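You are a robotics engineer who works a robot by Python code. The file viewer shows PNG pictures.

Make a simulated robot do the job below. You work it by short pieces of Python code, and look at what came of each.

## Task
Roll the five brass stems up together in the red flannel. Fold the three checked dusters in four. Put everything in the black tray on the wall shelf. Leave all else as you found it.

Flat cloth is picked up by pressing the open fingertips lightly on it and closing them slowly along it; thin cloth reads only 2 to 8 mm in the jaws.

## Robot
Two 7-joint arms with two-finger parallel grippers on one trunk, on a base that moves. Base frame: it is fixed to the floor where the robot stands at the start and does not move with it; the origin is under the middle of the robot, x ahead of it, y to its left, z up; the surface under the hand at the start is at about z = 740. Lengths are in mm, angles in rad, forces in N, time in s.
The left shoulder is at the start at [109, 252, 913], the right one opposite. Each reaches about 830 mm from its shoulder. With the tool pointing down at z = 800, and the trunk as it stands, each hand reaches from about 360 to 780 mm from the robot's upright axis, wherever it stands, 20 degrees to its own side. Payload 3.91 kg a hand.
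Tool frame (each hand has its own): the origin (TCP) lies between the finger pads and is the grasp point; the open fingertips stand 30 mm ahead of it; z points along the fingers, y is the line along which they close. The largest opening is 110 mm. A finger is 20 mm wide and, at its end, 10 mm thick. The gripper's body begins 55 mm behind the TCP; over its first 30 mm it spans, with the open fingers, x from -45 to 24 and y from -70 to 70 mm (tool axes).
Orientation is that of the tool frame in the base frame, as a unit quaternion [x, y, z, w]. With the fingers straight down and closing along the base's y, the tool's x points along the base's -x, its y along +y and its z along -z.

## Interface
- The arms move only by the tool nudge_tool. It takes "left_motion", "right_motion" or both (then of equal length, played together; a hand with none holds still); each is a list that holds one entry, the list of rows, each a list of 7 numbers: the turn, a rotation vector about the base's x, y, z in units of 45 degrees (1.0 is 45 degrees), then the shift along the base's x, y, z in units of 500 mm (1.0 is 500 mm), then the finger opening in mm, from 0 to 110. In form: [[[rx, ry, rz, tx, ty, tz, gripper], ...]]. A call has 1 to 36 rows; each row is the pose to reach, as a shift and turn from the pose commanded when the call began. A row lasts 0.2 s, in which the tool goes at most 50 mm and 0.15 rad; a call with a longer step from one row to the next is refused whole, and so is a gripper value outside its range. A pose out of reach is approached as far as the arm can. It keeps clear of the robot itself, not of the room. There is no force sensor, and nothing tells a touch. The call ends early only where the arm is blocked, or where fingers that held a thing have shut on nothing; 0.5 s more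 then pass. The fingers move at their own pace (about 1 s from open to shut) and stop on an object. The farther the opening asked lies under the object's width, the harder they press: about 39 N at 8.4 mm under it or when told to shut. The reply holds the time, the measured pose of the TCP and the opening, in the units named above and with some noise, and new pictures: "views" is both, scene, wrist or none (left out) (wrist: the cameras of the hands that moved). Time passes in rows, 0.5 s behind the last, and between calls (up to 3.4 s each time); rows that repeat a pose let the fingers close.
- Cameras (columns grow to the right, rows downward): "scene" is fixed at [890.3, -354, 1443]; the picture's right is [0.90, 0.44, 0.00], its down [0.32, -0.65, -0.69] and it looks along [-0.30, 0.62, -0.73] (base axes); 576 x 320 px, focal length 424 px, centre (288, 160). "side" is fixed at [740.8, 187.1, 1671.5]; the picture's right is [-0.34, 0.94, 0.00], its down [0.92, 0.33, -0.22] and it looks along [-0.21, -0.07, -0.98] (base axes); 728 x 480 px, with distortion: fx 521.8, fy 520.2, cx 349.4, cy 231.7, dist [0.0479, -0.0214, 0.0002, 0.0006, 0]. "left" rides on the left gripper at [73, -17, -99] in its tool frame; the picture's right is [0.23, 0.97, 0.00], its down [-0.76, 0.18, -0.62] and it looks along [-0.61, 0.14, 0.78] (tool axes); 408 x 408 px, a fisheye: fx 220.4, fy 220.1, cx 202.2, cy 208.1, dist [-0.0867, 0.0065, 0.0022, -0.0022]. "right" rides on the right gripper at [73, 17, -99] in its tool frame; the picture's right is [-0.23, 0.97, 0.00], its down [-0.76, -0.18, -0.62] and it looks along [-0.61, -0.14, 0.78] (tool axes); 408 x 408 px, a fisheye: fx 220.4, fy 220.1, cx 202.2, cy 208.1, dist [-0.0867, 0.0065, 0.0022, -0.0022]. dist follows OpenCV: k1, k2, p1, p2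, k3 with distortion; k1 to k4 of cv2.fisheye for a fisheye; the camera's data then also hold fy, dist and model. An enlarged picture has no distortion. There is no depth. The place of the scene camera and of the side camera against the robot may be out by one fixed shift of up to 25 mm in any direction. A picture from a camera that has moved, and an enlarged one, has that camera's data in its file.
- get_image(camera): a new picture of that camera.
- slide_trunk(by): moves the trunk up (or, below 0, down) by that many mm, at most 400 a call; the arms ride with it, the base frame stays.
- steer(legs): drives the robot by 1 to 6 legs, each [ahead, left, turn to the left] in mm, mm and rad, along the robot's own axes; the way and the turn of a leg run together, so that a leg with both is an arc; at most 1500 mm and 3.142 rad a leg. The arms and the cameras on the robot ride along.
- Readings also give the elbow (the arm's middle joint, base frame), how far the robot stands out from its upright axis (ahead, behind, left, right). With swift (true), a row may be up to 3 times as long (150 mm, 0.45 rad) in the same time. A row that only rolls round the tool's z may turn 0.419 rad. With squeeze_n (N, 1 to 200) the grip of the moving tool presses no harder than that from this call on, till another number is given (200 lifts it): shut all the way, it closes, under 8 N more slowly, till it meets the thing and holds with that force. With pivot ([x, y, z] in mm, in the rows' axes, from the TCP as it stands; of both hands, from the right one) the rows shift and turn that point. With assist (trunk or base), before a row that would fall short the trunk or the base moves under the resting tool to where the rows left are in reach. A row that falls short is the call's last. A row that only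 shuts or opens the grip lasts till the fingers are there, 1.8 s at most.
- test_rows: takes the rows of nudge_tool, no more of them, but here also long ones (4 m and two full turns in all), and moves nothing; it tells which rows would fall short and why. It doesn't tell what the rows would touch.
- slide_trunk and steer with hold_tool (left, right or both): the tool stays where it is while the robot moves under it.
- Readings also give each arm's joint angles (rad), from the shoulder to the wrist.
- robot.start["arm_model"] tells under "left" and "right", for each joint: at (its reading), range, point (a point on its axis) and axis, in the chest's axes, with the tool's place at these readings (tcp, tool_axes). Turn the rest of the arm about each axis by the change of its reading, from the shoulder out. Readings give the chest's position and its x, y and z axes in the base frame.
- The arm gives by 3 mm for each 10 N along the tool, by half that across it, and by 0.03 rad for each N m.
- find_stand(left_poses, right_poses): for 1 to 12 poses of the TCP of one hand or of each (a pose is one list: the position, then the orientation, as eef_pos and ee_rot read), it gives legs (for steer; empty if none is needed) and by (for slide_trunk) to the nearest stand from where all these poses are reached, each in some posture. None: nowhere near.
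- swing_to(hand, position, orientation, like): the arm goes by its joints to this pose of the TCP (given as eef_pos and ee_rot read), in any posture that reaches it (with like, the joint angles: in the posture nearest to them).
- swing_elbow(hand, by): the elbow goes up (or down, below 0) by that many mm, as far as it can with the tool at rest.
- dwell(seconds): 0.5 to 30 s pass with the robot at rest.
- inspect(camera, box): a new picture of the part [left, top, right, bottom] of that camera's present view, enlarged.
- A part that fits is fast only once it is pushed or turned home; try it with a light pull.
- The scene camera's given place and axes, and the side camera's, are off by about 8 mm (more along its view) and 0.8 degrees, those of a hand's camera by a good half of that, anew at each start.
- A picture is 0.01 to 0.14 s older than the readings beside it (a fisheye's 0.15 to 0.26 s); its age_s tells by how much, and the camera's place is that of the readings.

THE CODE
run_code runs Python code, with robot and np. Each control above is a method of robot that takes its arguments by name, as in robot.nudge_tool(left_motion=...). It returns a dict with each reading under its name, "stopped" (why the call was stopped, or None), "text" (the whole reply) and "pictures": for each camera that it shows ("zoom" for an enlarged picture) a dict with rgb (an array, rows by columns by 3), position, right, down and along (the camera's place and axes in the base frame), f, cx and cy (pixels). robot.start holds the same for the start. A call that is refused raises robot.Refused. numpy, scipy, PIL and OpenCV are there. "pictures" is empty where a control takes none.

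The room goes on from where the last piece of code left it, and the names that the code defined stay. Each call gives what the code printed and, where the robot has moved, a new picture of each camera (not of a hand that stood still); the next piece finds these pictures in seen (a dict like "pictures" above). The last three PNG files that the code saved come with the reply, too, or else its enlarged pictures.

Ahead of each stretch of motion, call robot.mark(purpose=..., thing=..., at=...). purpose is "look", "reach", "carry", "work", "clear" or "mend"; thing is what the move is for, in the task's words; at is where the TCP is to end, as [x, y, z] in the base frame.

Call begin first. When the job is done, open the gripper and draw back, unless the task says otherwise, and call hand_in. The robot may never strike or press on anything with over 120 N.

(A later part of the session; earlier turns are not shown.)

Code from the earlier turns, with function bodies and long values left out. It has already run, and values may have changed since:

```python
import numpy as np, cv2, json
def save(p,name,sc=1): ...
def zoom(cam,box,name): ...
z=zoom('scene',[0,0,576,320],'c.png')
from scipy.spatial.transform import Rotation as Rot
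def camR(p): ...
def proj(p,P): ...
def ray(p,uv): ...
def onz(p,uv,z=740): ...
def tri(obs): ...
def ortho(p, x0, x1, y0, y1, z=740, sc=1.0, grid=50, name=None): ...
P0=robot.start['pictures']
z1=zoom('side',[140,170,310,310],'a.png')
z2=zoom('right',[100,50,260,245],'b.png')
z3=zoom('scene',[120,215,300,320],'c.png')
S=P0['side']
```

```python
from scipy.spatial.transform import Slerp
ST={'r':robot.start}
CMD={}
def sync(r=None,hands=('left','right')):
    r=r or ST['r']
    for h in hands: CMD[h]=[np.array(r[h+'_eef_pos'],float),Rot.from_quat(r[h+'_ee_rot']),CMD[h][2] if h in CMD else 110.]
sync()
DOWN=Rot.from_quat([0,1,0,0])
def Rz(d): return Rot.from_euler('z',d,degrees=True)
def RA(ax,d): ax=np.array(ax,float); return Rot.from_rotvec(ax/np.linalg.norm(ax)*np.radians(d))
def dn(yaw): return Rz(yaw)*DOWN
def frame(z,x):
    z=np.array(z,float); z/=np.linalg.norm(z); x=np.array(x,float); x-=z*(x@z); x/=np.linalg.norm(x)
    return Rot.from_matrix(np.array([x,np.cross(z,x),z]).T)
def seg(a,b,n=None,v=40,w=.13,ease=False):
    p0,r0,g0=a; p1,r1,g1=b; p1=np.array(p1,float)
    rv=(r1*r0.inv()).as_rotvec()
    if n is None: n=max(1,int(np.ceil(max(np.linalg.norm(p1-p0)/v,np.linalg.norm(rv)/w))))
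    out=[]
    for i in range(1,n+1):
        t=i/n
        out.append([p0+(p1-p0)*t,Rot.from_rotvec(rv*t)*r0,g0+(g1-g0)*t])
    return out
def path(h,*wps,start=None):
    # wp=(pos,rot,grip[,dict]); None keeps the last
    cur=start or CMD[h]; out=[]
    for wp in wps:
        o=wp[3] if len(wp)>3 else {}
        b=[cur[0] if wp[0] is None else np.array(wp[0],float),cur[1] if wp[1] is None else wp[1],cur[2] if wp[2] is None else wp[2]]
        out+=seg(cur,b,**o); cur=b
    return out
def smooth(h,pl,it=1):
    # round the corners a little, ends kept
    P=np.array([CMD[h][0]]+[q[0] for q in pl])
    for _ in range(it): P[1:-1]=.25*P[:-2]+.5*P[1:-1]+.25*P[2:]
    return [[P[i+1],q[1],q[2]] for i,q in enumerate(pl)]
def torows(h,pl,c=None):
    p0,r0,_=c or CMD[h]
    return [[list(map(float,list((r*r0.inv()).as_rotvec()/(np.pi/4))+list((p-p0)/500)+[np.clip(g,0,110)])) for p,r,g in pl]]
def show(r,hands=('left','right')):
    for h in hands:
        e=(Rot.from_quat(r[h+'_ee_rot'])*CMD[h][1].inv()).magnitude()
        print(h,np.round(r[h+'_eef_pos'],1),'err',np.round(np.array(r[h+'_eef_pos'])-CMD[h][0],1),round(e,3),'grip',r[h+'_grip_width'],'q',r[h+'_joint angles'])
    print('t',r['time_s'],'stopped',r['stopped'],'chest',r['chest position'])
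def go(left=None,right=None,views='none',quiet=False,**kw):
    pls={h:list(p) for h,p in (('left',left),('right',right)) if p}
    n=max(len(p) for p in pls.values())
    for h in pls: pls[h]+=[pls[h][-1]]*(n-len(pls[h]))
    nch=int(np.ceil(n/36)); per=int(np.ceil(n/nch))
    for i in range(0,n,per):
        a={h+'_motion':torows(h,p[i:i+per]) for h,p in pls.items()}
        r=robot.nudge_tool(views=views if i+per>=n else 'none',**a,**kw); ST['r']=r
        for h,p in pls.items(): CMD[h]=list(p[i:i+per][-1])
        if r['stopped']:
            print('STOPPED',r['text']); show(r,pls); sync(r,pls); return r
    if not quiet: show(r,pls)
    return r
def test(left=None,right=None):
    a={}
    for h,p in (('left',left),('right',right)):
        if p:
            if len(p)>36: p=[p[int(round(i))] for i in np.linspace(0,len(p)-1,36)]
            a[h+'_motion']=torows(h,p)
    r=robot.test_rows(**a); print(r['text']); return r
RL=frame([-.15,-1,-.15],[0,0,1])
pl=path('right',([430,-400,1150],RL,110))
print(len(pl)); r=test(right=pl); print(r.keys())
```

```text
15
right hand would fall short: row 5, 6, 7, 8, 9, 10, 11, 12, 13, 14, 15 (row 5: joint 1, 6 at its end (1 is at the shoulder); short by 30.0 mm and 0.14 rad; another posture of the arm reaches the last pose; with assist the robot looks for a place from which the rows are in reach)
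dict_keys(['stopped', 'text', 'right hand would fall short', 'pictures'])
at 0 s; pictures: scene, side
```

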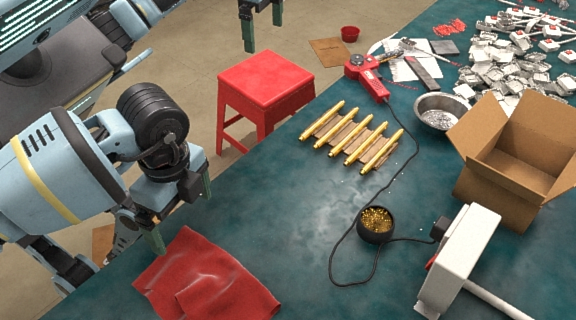

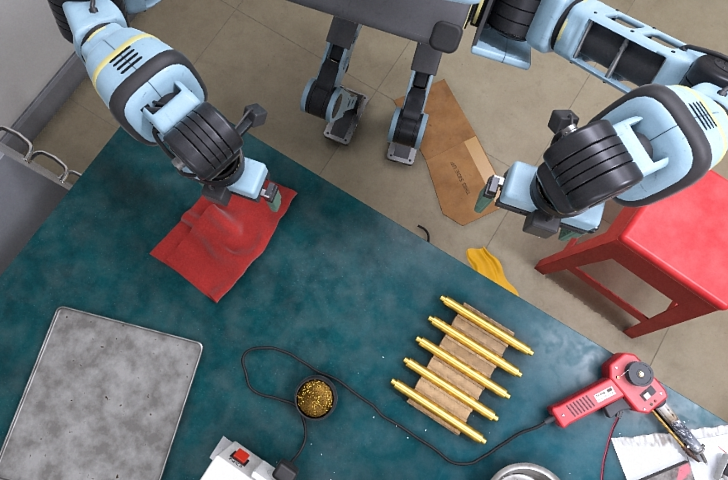

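```python
AM=robot.start['arm_model']
def chest(r=None):
    r=r or ST['r']; C=np.array(r['chest axes']).T; u,_,vt=np.linalg.svd(C)
    return np.array(r['chest position'],float),u@vt
def rodr(a,t):
    K=np.array([[0,-a[2],a[1]],[a[2],0,-a[0]],[-a[1],a[0],0]]); return np.eye(3)+np.sin(t)*K+(1-np.cos(t))*K@K
_AM={h:dict(at=np.array(m['at']),rg=np.array(m['range']),pt=np.array(m['point']),ax=np.array([np.array(a)/np.linalg.norm(a) for a in m['axis']]),tcp=np.array(m['tcp']),R=Rot.from_matrix(np.array(m['tool_axes']).T).as_matrix()) for h,m in AM.items()}
def fk(h,q,ch=None):
    m=_AM[h]; cp,C=ch or chest(); R=C.copy(); t=cp.copy(); pts=[];axs=[]
    for i in range(7):
        pts.append(R@m['pt'][i]+t); axs.append(R@m['ax'][i])
        Ri=rodr(m['ax'][i],q[i]-m['at'][i]); t=t+R@(m['pt'][i]-Ri@m['pt'][i]); R=R@Ri
    return R@m['tcp']+t,R@m['R'],np.array(pts),np.array(axs)
def ik(h,p,r,q0,ch=None,it=80,center=0.02):
    m=_AM[h]; q=np.array(q0,float); Rt=r.as_matrix(); lo,hi=m['rg'].T; ch=ch or chest()
    for k in range(it):
        x,R,pts,axs=fk(h,q,ch)
        e=np.r_[(p-x)/300,Rot.from_matrix(Rt@R.T).as_rotvec()]
        if np.linalg.norm(e)<1e-3 and k>4: break
        J=np.vstack([np.cross(axs,x-pts).T/300,axs.T])
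        W=np.ones(7)
        for _ in range(3):
            Jw=J*W; Ji=(W[:,None]*Jw.T)@np.linalg.inv(Jw@Jw.T+1e-3*np.eye(6))
            u=(2*q-lo-hi)/(hi-lo)
            dq=Ji@e+W*((np.eye(7)-Ji@J)@(-center*u**5*5))
            bad=((q+dq>hi)|(q+dq<lo))&(W>0.5)
            if not bad.any(): break
            W[bad]=0.02
        s=np.abs(dq).max()
        if s>.3: dq*=.3/s
        q=np.clip(q+dq,lo,hi)
    x,R,pts,axs=fk(h,q,ch)
    return q,np.linalg.norm(p-x),Rot.from_matrix(Rt@R.T).magnitude(),pts
for h in ('left','right'):
    x,R,pts,_=fk(h,ST['r'][h+'_joint angles']); print(x.round(1),pts.round())
def look_rot(yaw,pitch): return Rz(yaw)*RA([0,-1,0],pitch)*DOWN
for pos,yaw,pit in [([480,-450,1050],-90,65),([450,-500,1100],-90,60),([520,-400,1050],-70,60),([400,-550,1100],-100,60)]:
    pl=path('right',(pos,look_rot(yaw,pit),110)); print(pos,yaw,pit,len(pl)); test(right=pl)
```

```text
[486.4 333.  995.9] [[ 109.  182.  913.]
 [ 109.  252.  913.]
 [ 153.  334.  948.]
 [ 277.  509. 1044.]
 [ 354.  468. 1097.]
 [ 486.  333. 1186.]
 [ 486.  333. 1131.]]
[562.8 -76.7 899.6] [[ 109. -182.  913.]
 [ 109. -252.  913.]
 [ 196. -287.  947.]
 [ 409. -339. 1029.]
 [ 475. -265. 1055.]
 [ 562.  -78. 1090.]
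 [ 563.  -77. 1035.]]
[480, -450, 1050] -90 65 15
right hand would fall short: row 8, 9, 10, 11, 12, 13, 14, 15 (row 8: joint 1, 6 at its end (1 is at the shoulder); short by 22.0 mm and 0.105 rad; another posture of the arm reaches the last pose; with assist the robot looks for a place from which the rows are in reach)
[450, -500, 1100] -90 60 15
right hand would fall short: row 7, 8, 9, 10, 11, 12, 13, 14, 15 (row 7: joint 1, 6 at its end (1 is at the shoulder); short by 21.0 mm and 0.07 rad; another posture of the arm reaches the last pose; with assist the robot looks for a place from which the rows are in reach)
[520, -400, 1050] -70 60 13
right hand would fall short: row 9, 10, 11, 12, 13 (row 9: joint 1, 6 at its end (1 is at the shoulder); short by 26.0 mm and 0.105 rad; another posture of the arm reaches the last pose; with assist the robot looks for a place from which the rows are in reach)
[400, -550, 1100] -100 60 16
right hand would fall short: row 7, 8, 9, 10, 11, 12, 13, 14, 15, 16 (row 7: joint 1, 6 at its end (1 is at the shoulder); short by 32.0 mm and 0.122 rad; another posture of the arm reaches the last pose; with assist the robot looks for a place from which the rows are in reach)
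at 0 s; pictures: scene, side
```

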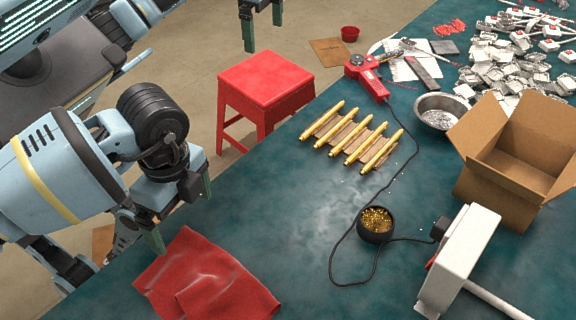

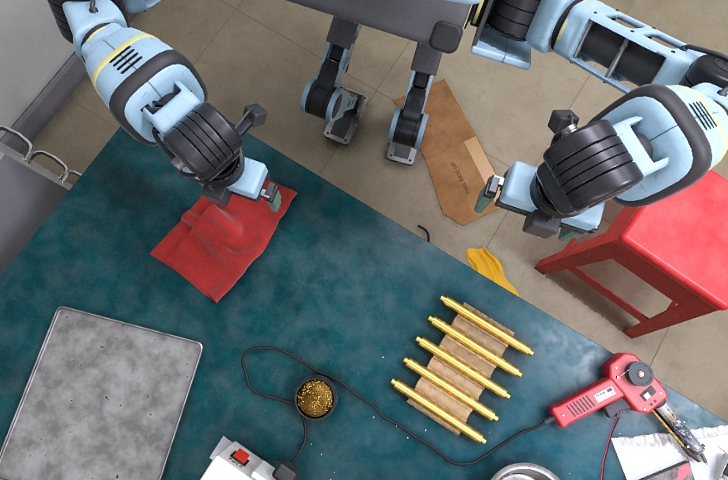

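```python
def simik(h,pl,q0=None,ch=None,pr=True):
    q=np.array(q0 if q0 is not None else ST['r'][h+'_joint angles']); worst=0; Q=[]
    for p,r,g in pl:
        q,ep,er,pts=ik(h,p,r,q,ch); worst=max(worst,ep+300*er); Q.append(q)
    if pr: print('worst',round(worst,1),'qend',q.round(2),'elbow',pts[3].round())
    return np.array(Q),worst
for pos,yaw,pit in [([680,-520,1020],-65,70),([620,-580,1020],-75,70),([560,-600,1000],-85,70)]:
    pl=smooth('right',path('right',([660,-300,960],look_rot(-25,45),110),(pos,look_rot(yaw,pit),110)),2); print(pos,yaw,pit,len(pl)); test(right=pl); simik('right',pl)
```

```text
[680, -520, 1020] -65 70 14
every row is in reach
worst 0.0 qend [ 2.53  0.85 -1.43  1.36  0.4  -1.78  1.27] elbow [ 343. -481.  977.]
[620, -580, 1020] -75 70 15
every row is in reach
worst 0.0 qend [ 2.53  0.99 -1.42  1.45  0.36 -1.9   1.28] elbow [ 308. -514.  969.]
[560, -600, 1000] -85 70 16
every row is in reach
worst 36.4 qend [ 2.71  1.12 -1.66  1.55  0.44 -2.01  1.43] elbow [ 265. -539.  983.]
at 0 s; pictures: scene, side
```

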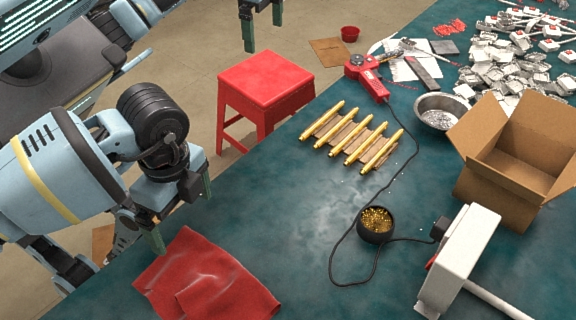

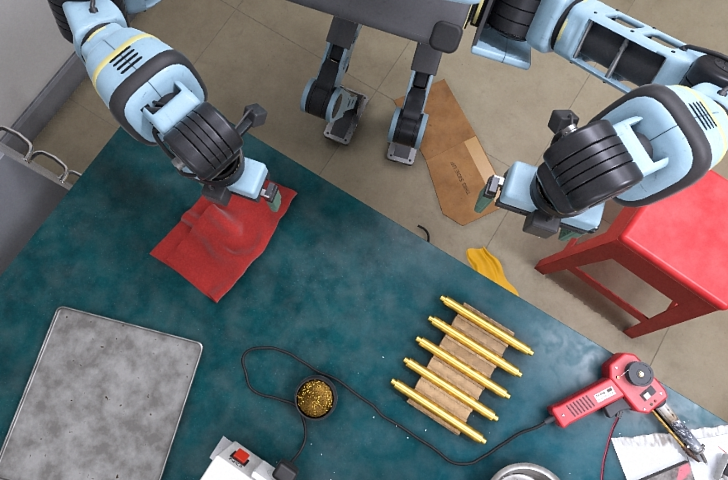

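```python
robot.mark(purpose='look',thing='wall shelf, black tray and checked dusters',at=[680,-480,1040])
pl=smooth('right',path('right',([660,-290,970],look_rot(-25,42),110),([680,-480,1040],look_rot(-62,66),110)),2)
r=go(right=pl)
def pic(c): return robot.get_image(camera=c)['pictures'][c]
def upright(p,name=None,yaw=None,pitch=None,f=350,W=1100,H=800):
    a=np.array(p['along'])
    yaw=np.degrees(np.arctan2(a[1],a[0])) if yaw is None else yaw
    pitch=np.degrees(np.arcsin(a[2])) if pitch is None else pitch
    al=(Rz(yaw)*RA([0,-1,0],pitch)).apply([1,0,0]); ri=Rz(yaw).apply([0,-1,0]); do=np.cross(al,ri)
    U,V=np.meshgrid((np.arange(W)-W/2)/f,(np.arange(H)-H/2)/f)
    D=al+U[...,None]*ri+V[...,None]*do
    uv=proj(p,np.array(p['position'])+1000*D).astype(np.float32)
    im=cv2.remap(p['rgb'],uv[...,0],uv[...,1],cv2.INTER_CUBIC)
    q=dict(position=np.array(p['position']),right=ri,down=do,along=al,f=f,cx=W/2,cy=H/2,rgb=im)
    if name: save(im,name)
    return q
L1=pic('right'); U1=upright(L1,'a.png',pitch=-5)
```

```text
right [ 679.7 -480.5 1039.8] err [-0.3 -0.5 -0.2] 0.002 grip 110.1 q [2.754, 0.785, -1.705, 1.358, 0.672, -1.77, 1.36]
t 3.2 stopped None chest [93.3, -0.0, 926.0]
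at 3 s; pictures: scene, right, side, a.png
```

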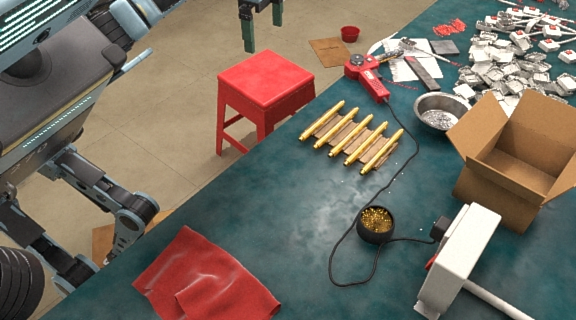

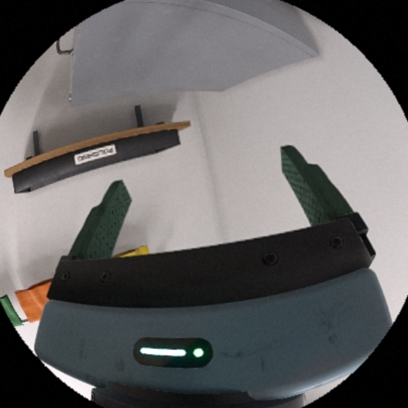

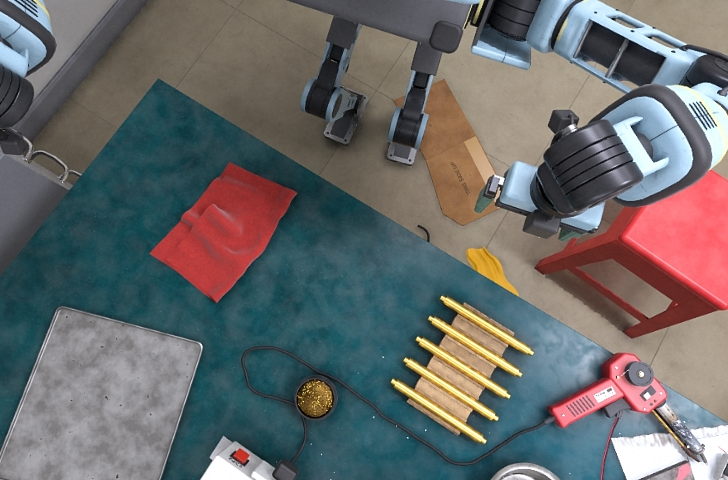

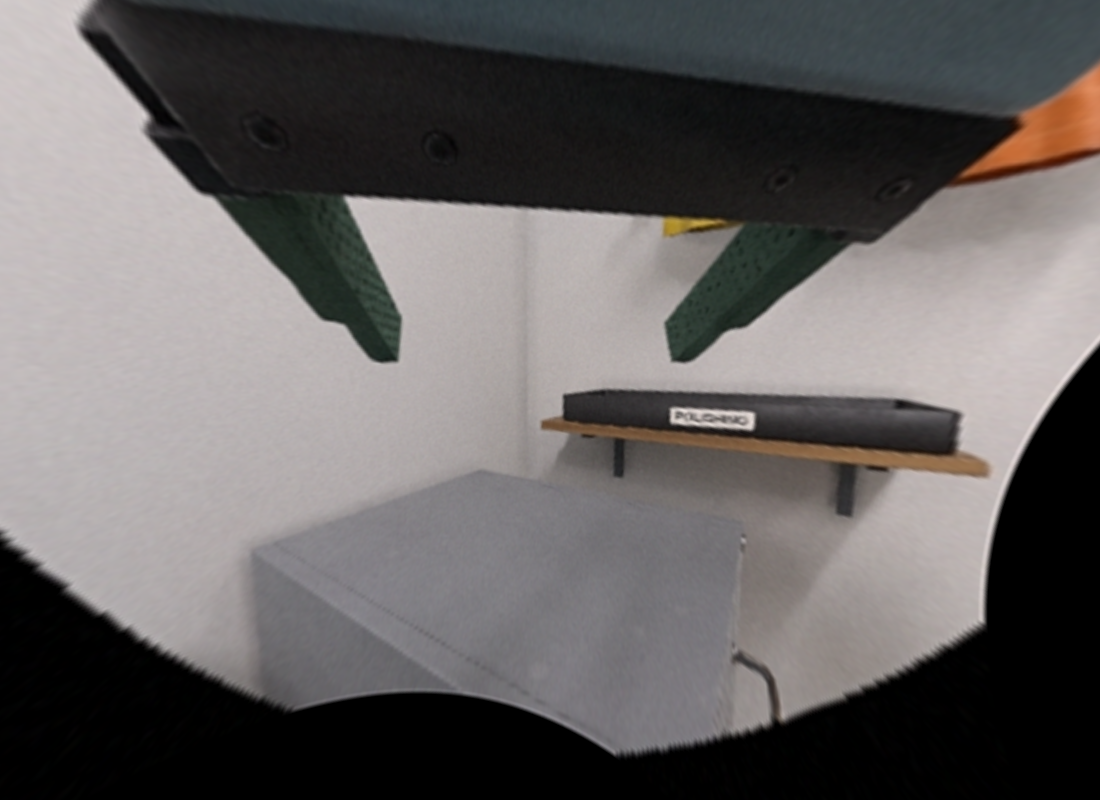

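```python
Z1=zoom('right',[0,100,200,200],'a.png'); save(Z1['rgb'][::-1,::-1].copy(),'a.png',2.5)
Z2=zoom('right',[0,230,160,340],'b.png'); save(Z2['rgb'][::-1,::-1].copy(),'b.png',2)
U0=upright(P0['right'],'c.png',yaw=-60,pitch=-10,f=600)
print(L1['position'])
```

```text
[ 636.8 -367.4 1013.7]
at 3 s; pictures: a.png, b.png, c.png
```

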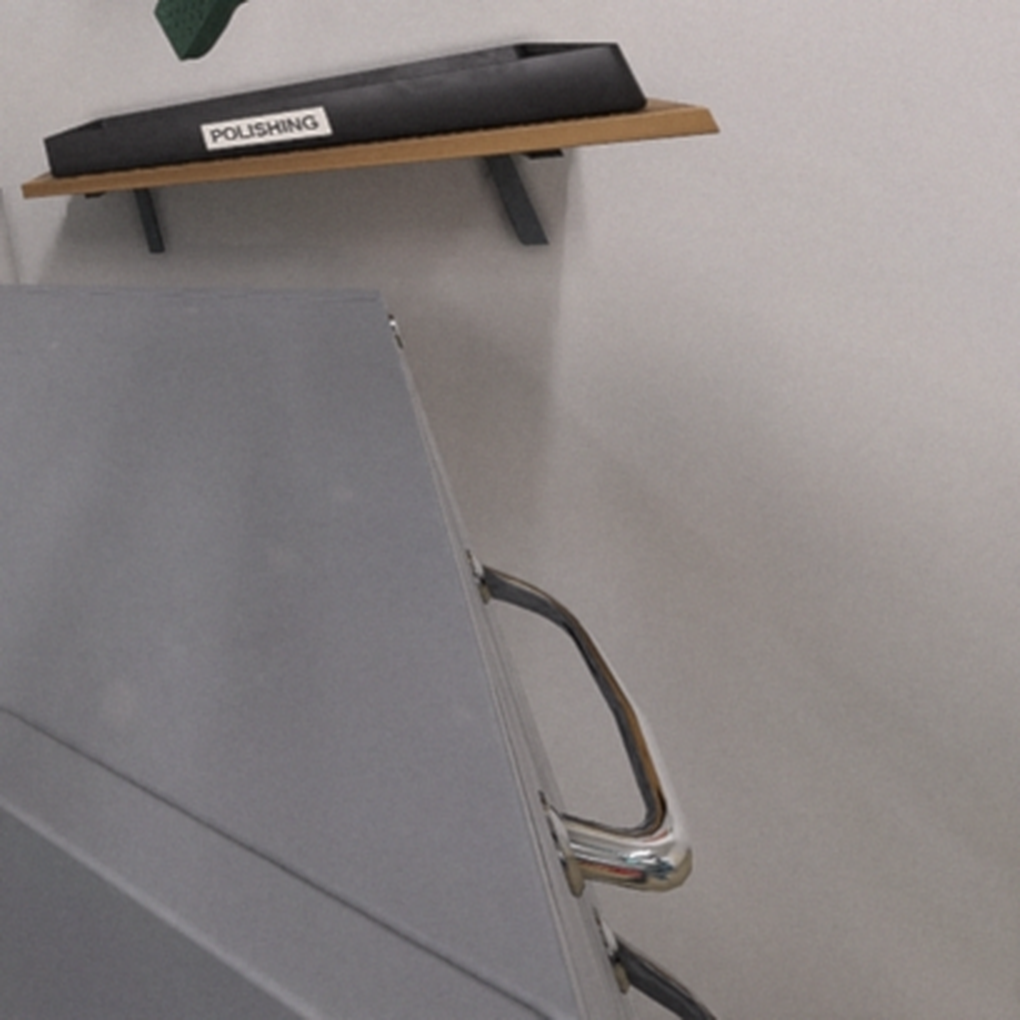

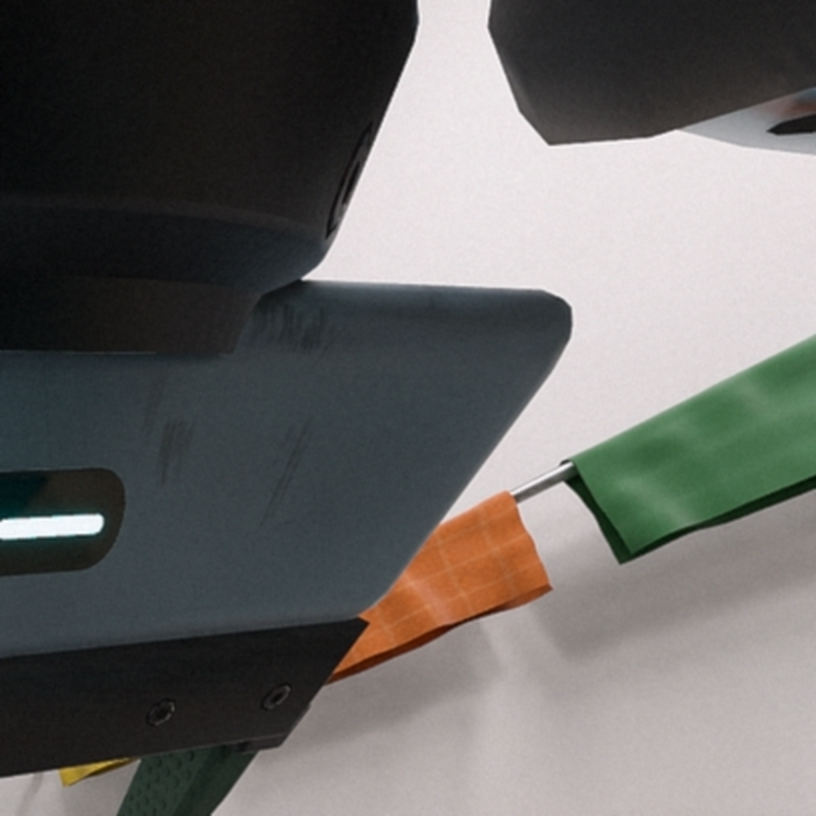

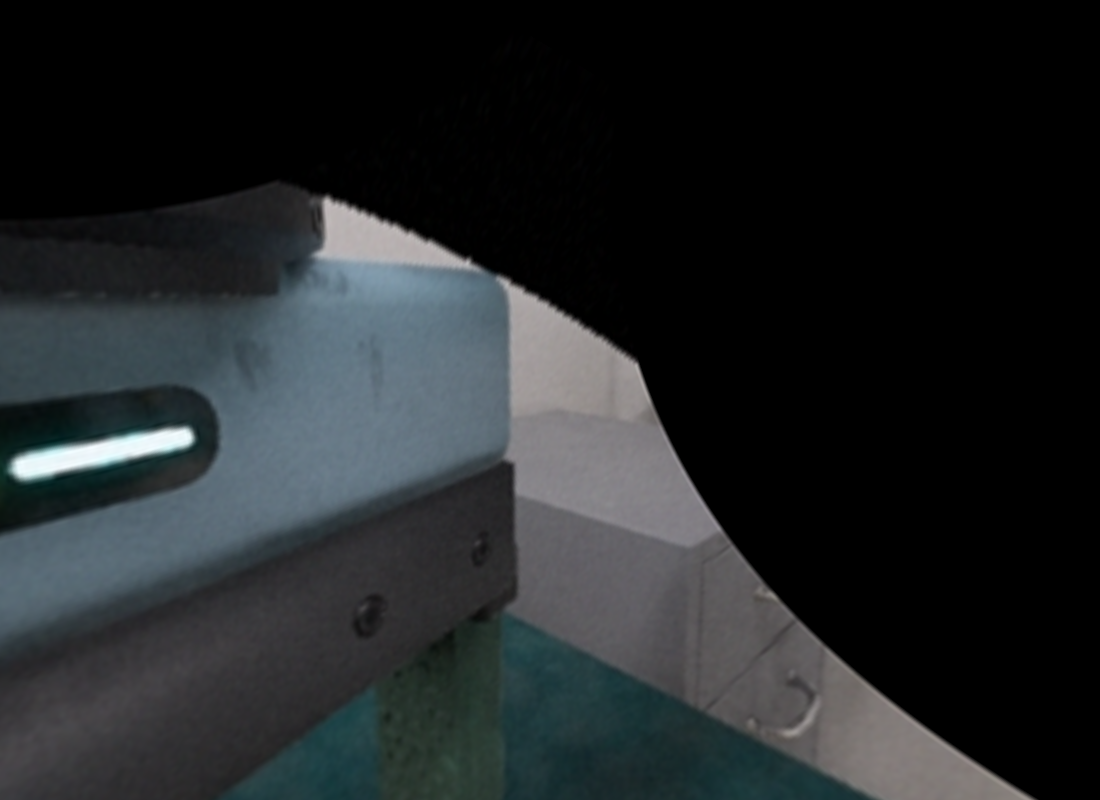

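```python
Z3=zoom('right',[0,170,60,330],'a.png'); upright(Z3,'a.png',yaw=-100,pitch=10,f=400)
Z4=zoom('right',[0,270,60,330],'b.png'); upright(Z4,'b.png',yaw=-110,pitch=25,f=500)
print({a:b for a,b in Z3.items() if a!='rgb'},{a:b for a,b in Z4.items() if a!='rgb'})
S1=pic('side')
for uv in [(159,79),(728,425),(0,272)]: print(onz(S1,uv).round())
```

```text
{'position': array([ 636.8, -367.4, 1013.7]), 'right': array([0.9044, 0.3745, 0.2045]), 'down': array([-0.2759,  0.1476,  0.9498]), 'along': array([ 0.3256, -0.9154,  0.2368]), 'f': 166.8, 'cx': 357.7, 'cy': 50.0, 'age_s': 0.21} {'position': array([ 636.8, -367.4, 1013.7]), 'right': array([0.9044, 0.3745, 0.2045]), 'down': array([-0.2759,  0.1476,  0.9498]), 'along': array([ 0.3256, -0.9154,  0.2368]), 'f': 229.0, 'cx': 490.8, 'cy': -83.2, 'age_s': 0.21}
[ 382. -332.  740.]
[645. 817. 740.]
[ 821. -441.  740.]
at 3 s; pictures: a.png, b.png
```

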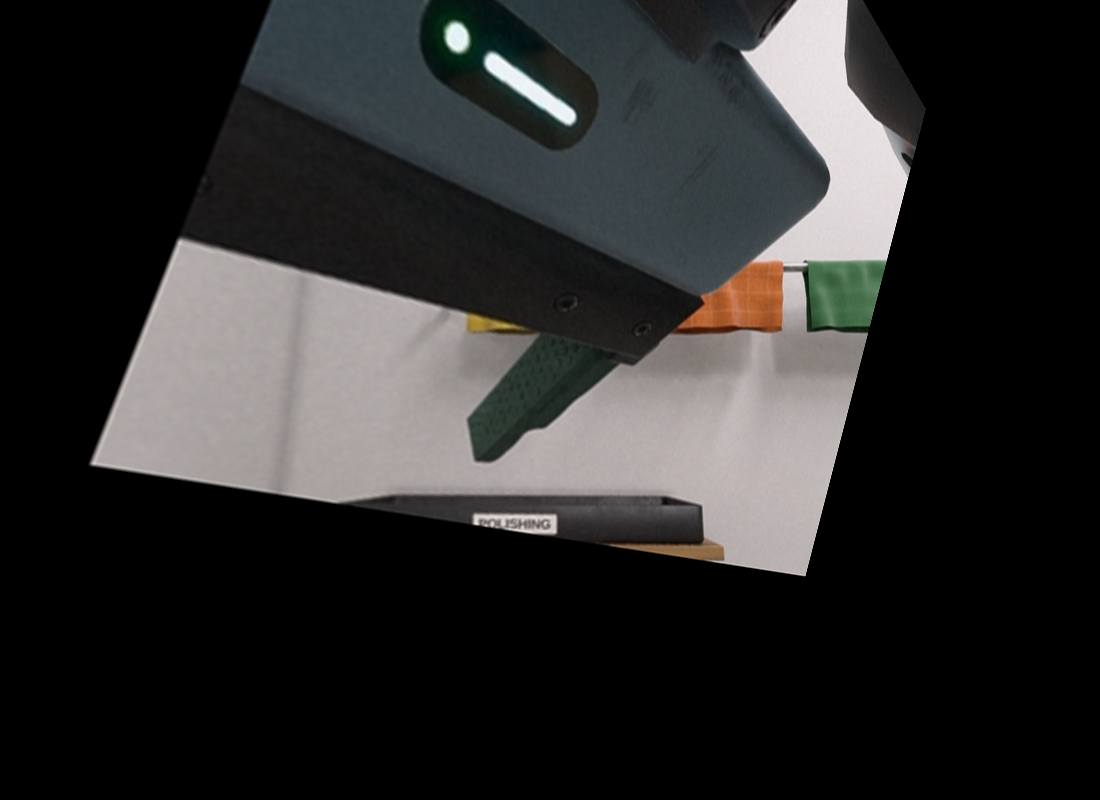

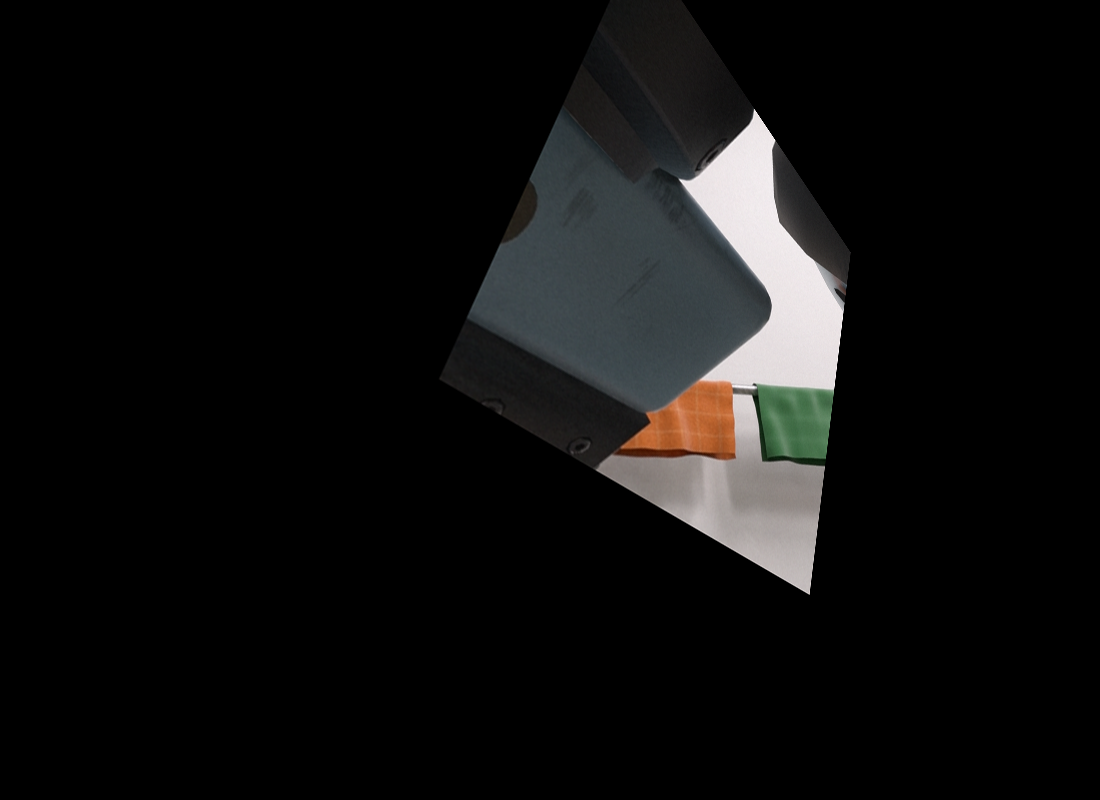

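```python
import shutil; print(shutil.which('gcc'),shutil.which('cc'),shutil.which('g++'))
import os; print(os.cpu_count())
TH=-12.9
UU=Rz(TH).apply([1,0,0]); VV=Rz(TH).apply([0,1,0]); ZZ=np.array([0,0,1.])
def W(u,v,z): return u*UU+v*VV+z*ZZ
def uvz(P): P=np.asarray(P,float); return np.stack([P@UU,P@VV,P[...,2]],-1)
A1=zoom('side',[140,150,310,310],'a.png')
A2=zoom('side',[380,280,545,455],'b.png')
A3=zoom('side',[470,165,610,255],'c.png')
B1=zoom('scene',[120,215,300,320],'d.png'); B2=zoom('scene',[290,90,415,185],'e.png'); B3=zoom('scene',[220,0,310,60],'f.png')
save(A1,'a.png',1.5);save(A2,'b.png',1.5);save(A3,'c.png',1.5)
```

```text
None None None
2
at 3 s; pictures: a.png, b.png, c.png
```

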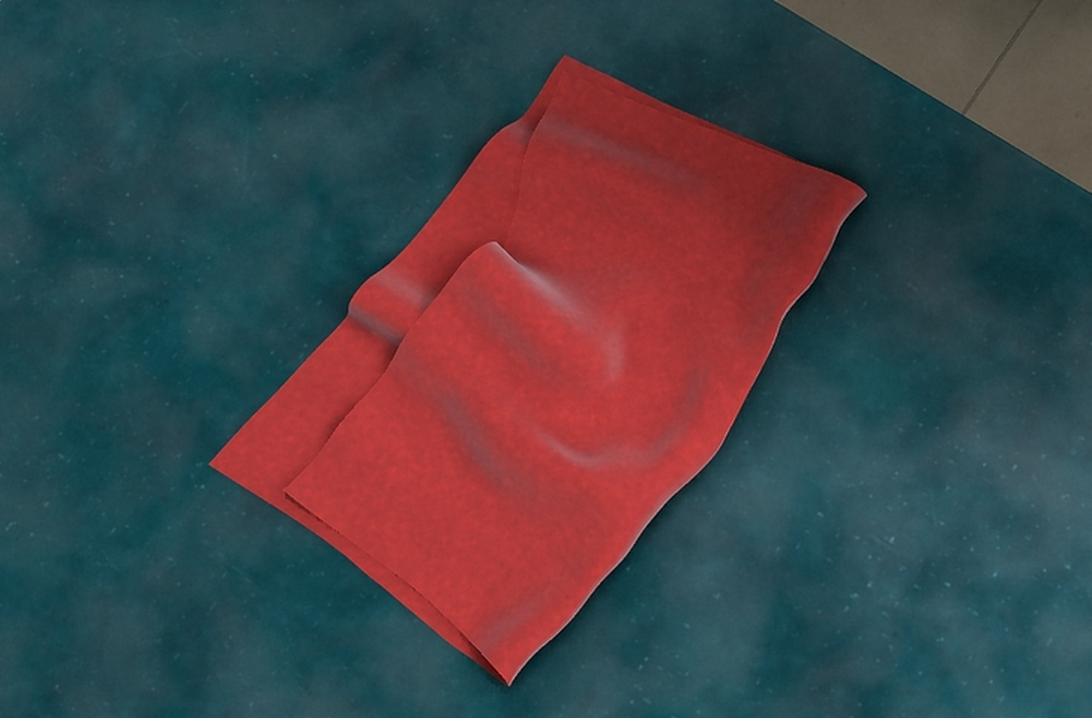

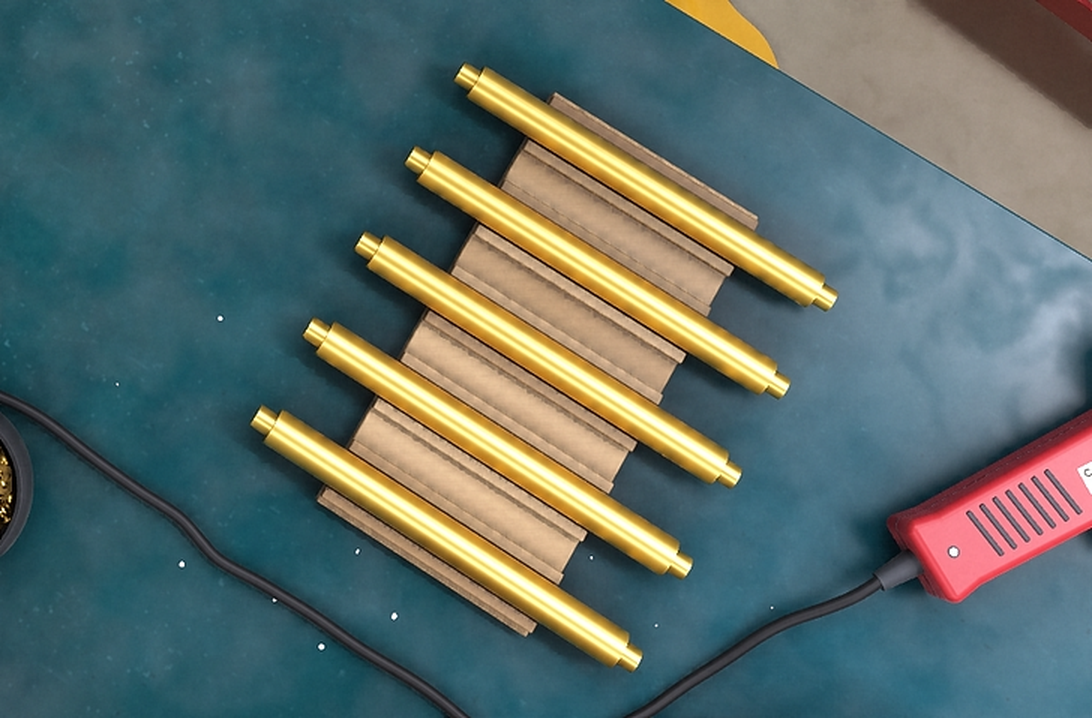

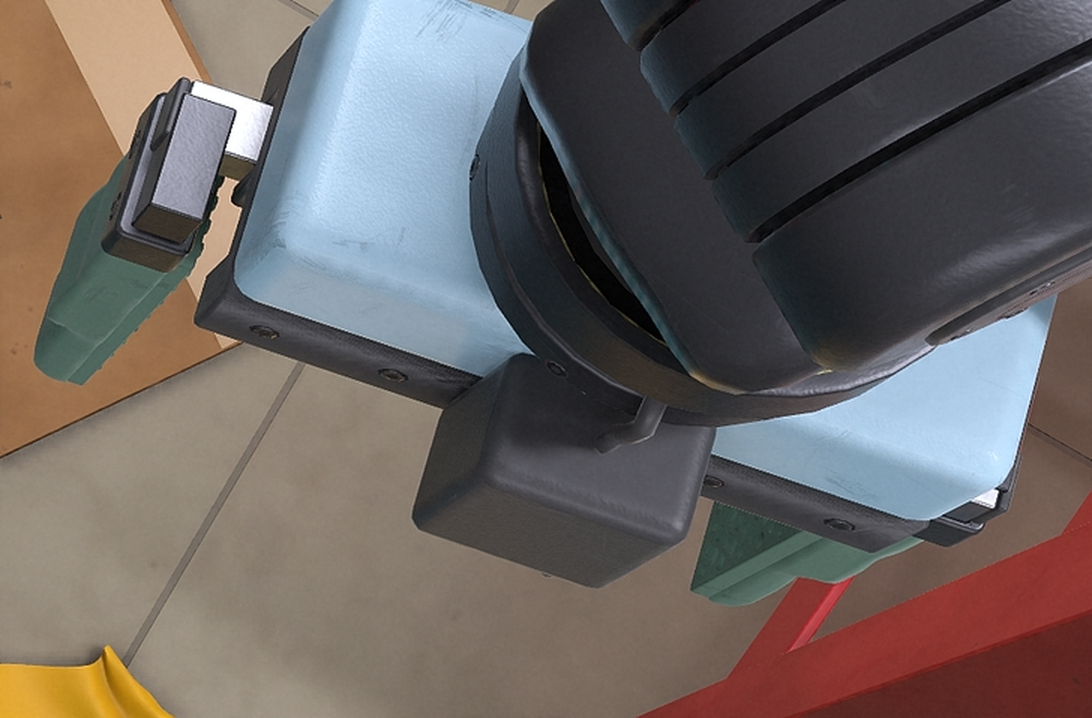

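```python
save(B1,'d.png',2);save(B2,'e.png',2);save(B3,'f.png',2)
```

```text
at 3 s; pictures: d.png, e.png, f.png
```

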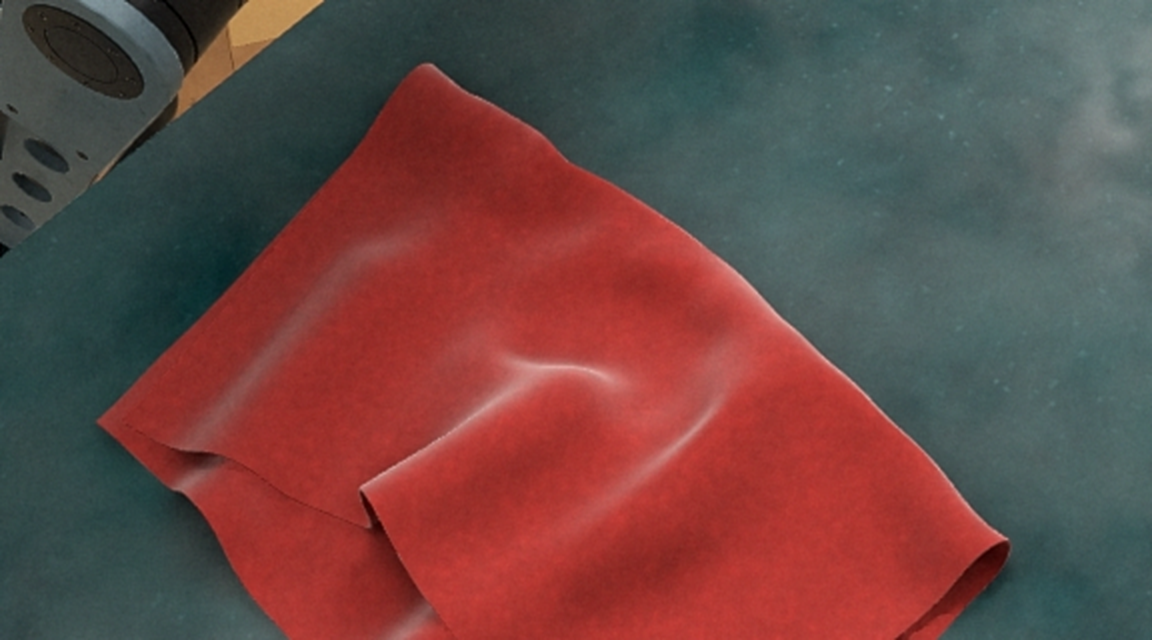

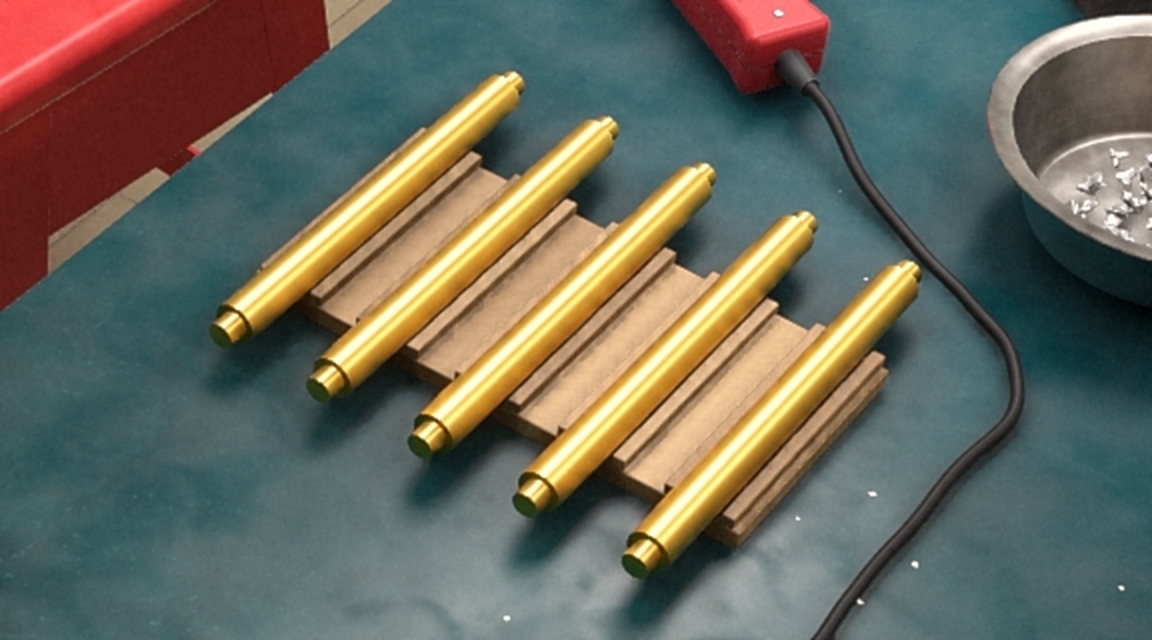

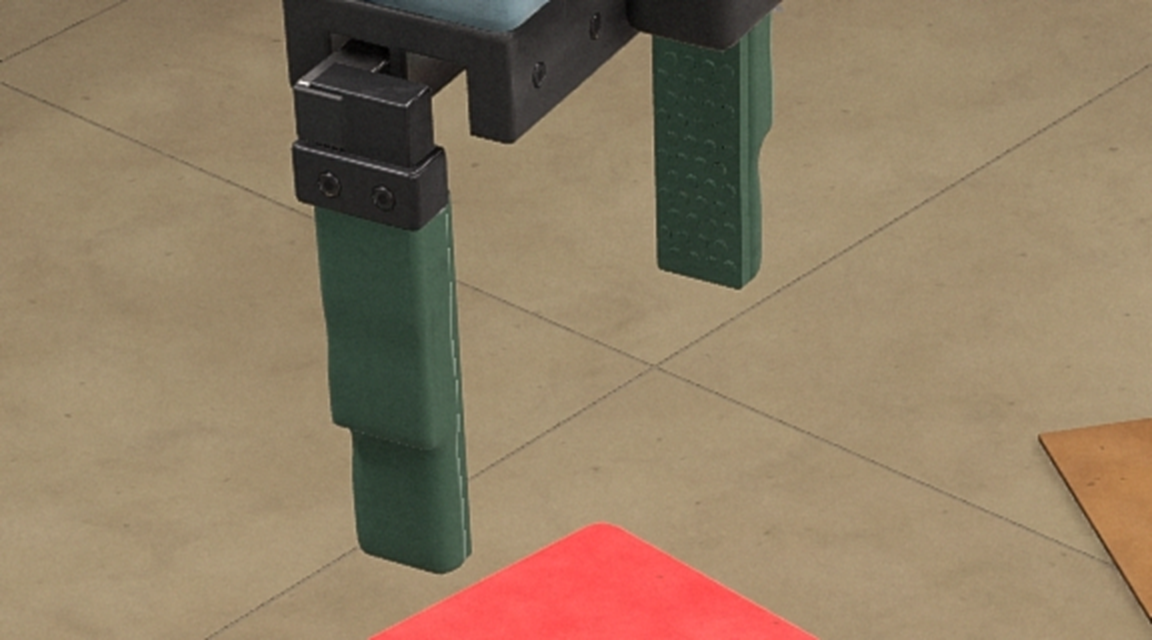

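```python
C1=zoom('left',[125,150,260,265],'a.png'); save(C1,'a.png',2.5)
C2=zoom('left',[55,140,320,250],'b.png'); save(C2,'b.png',2.5)
C3=zoom('right',[80,135,330,215],'c.png'); save(C3,'c.png',2.5)
```

```text
at 3 s; pictures: a.png, b.png, c.png
```

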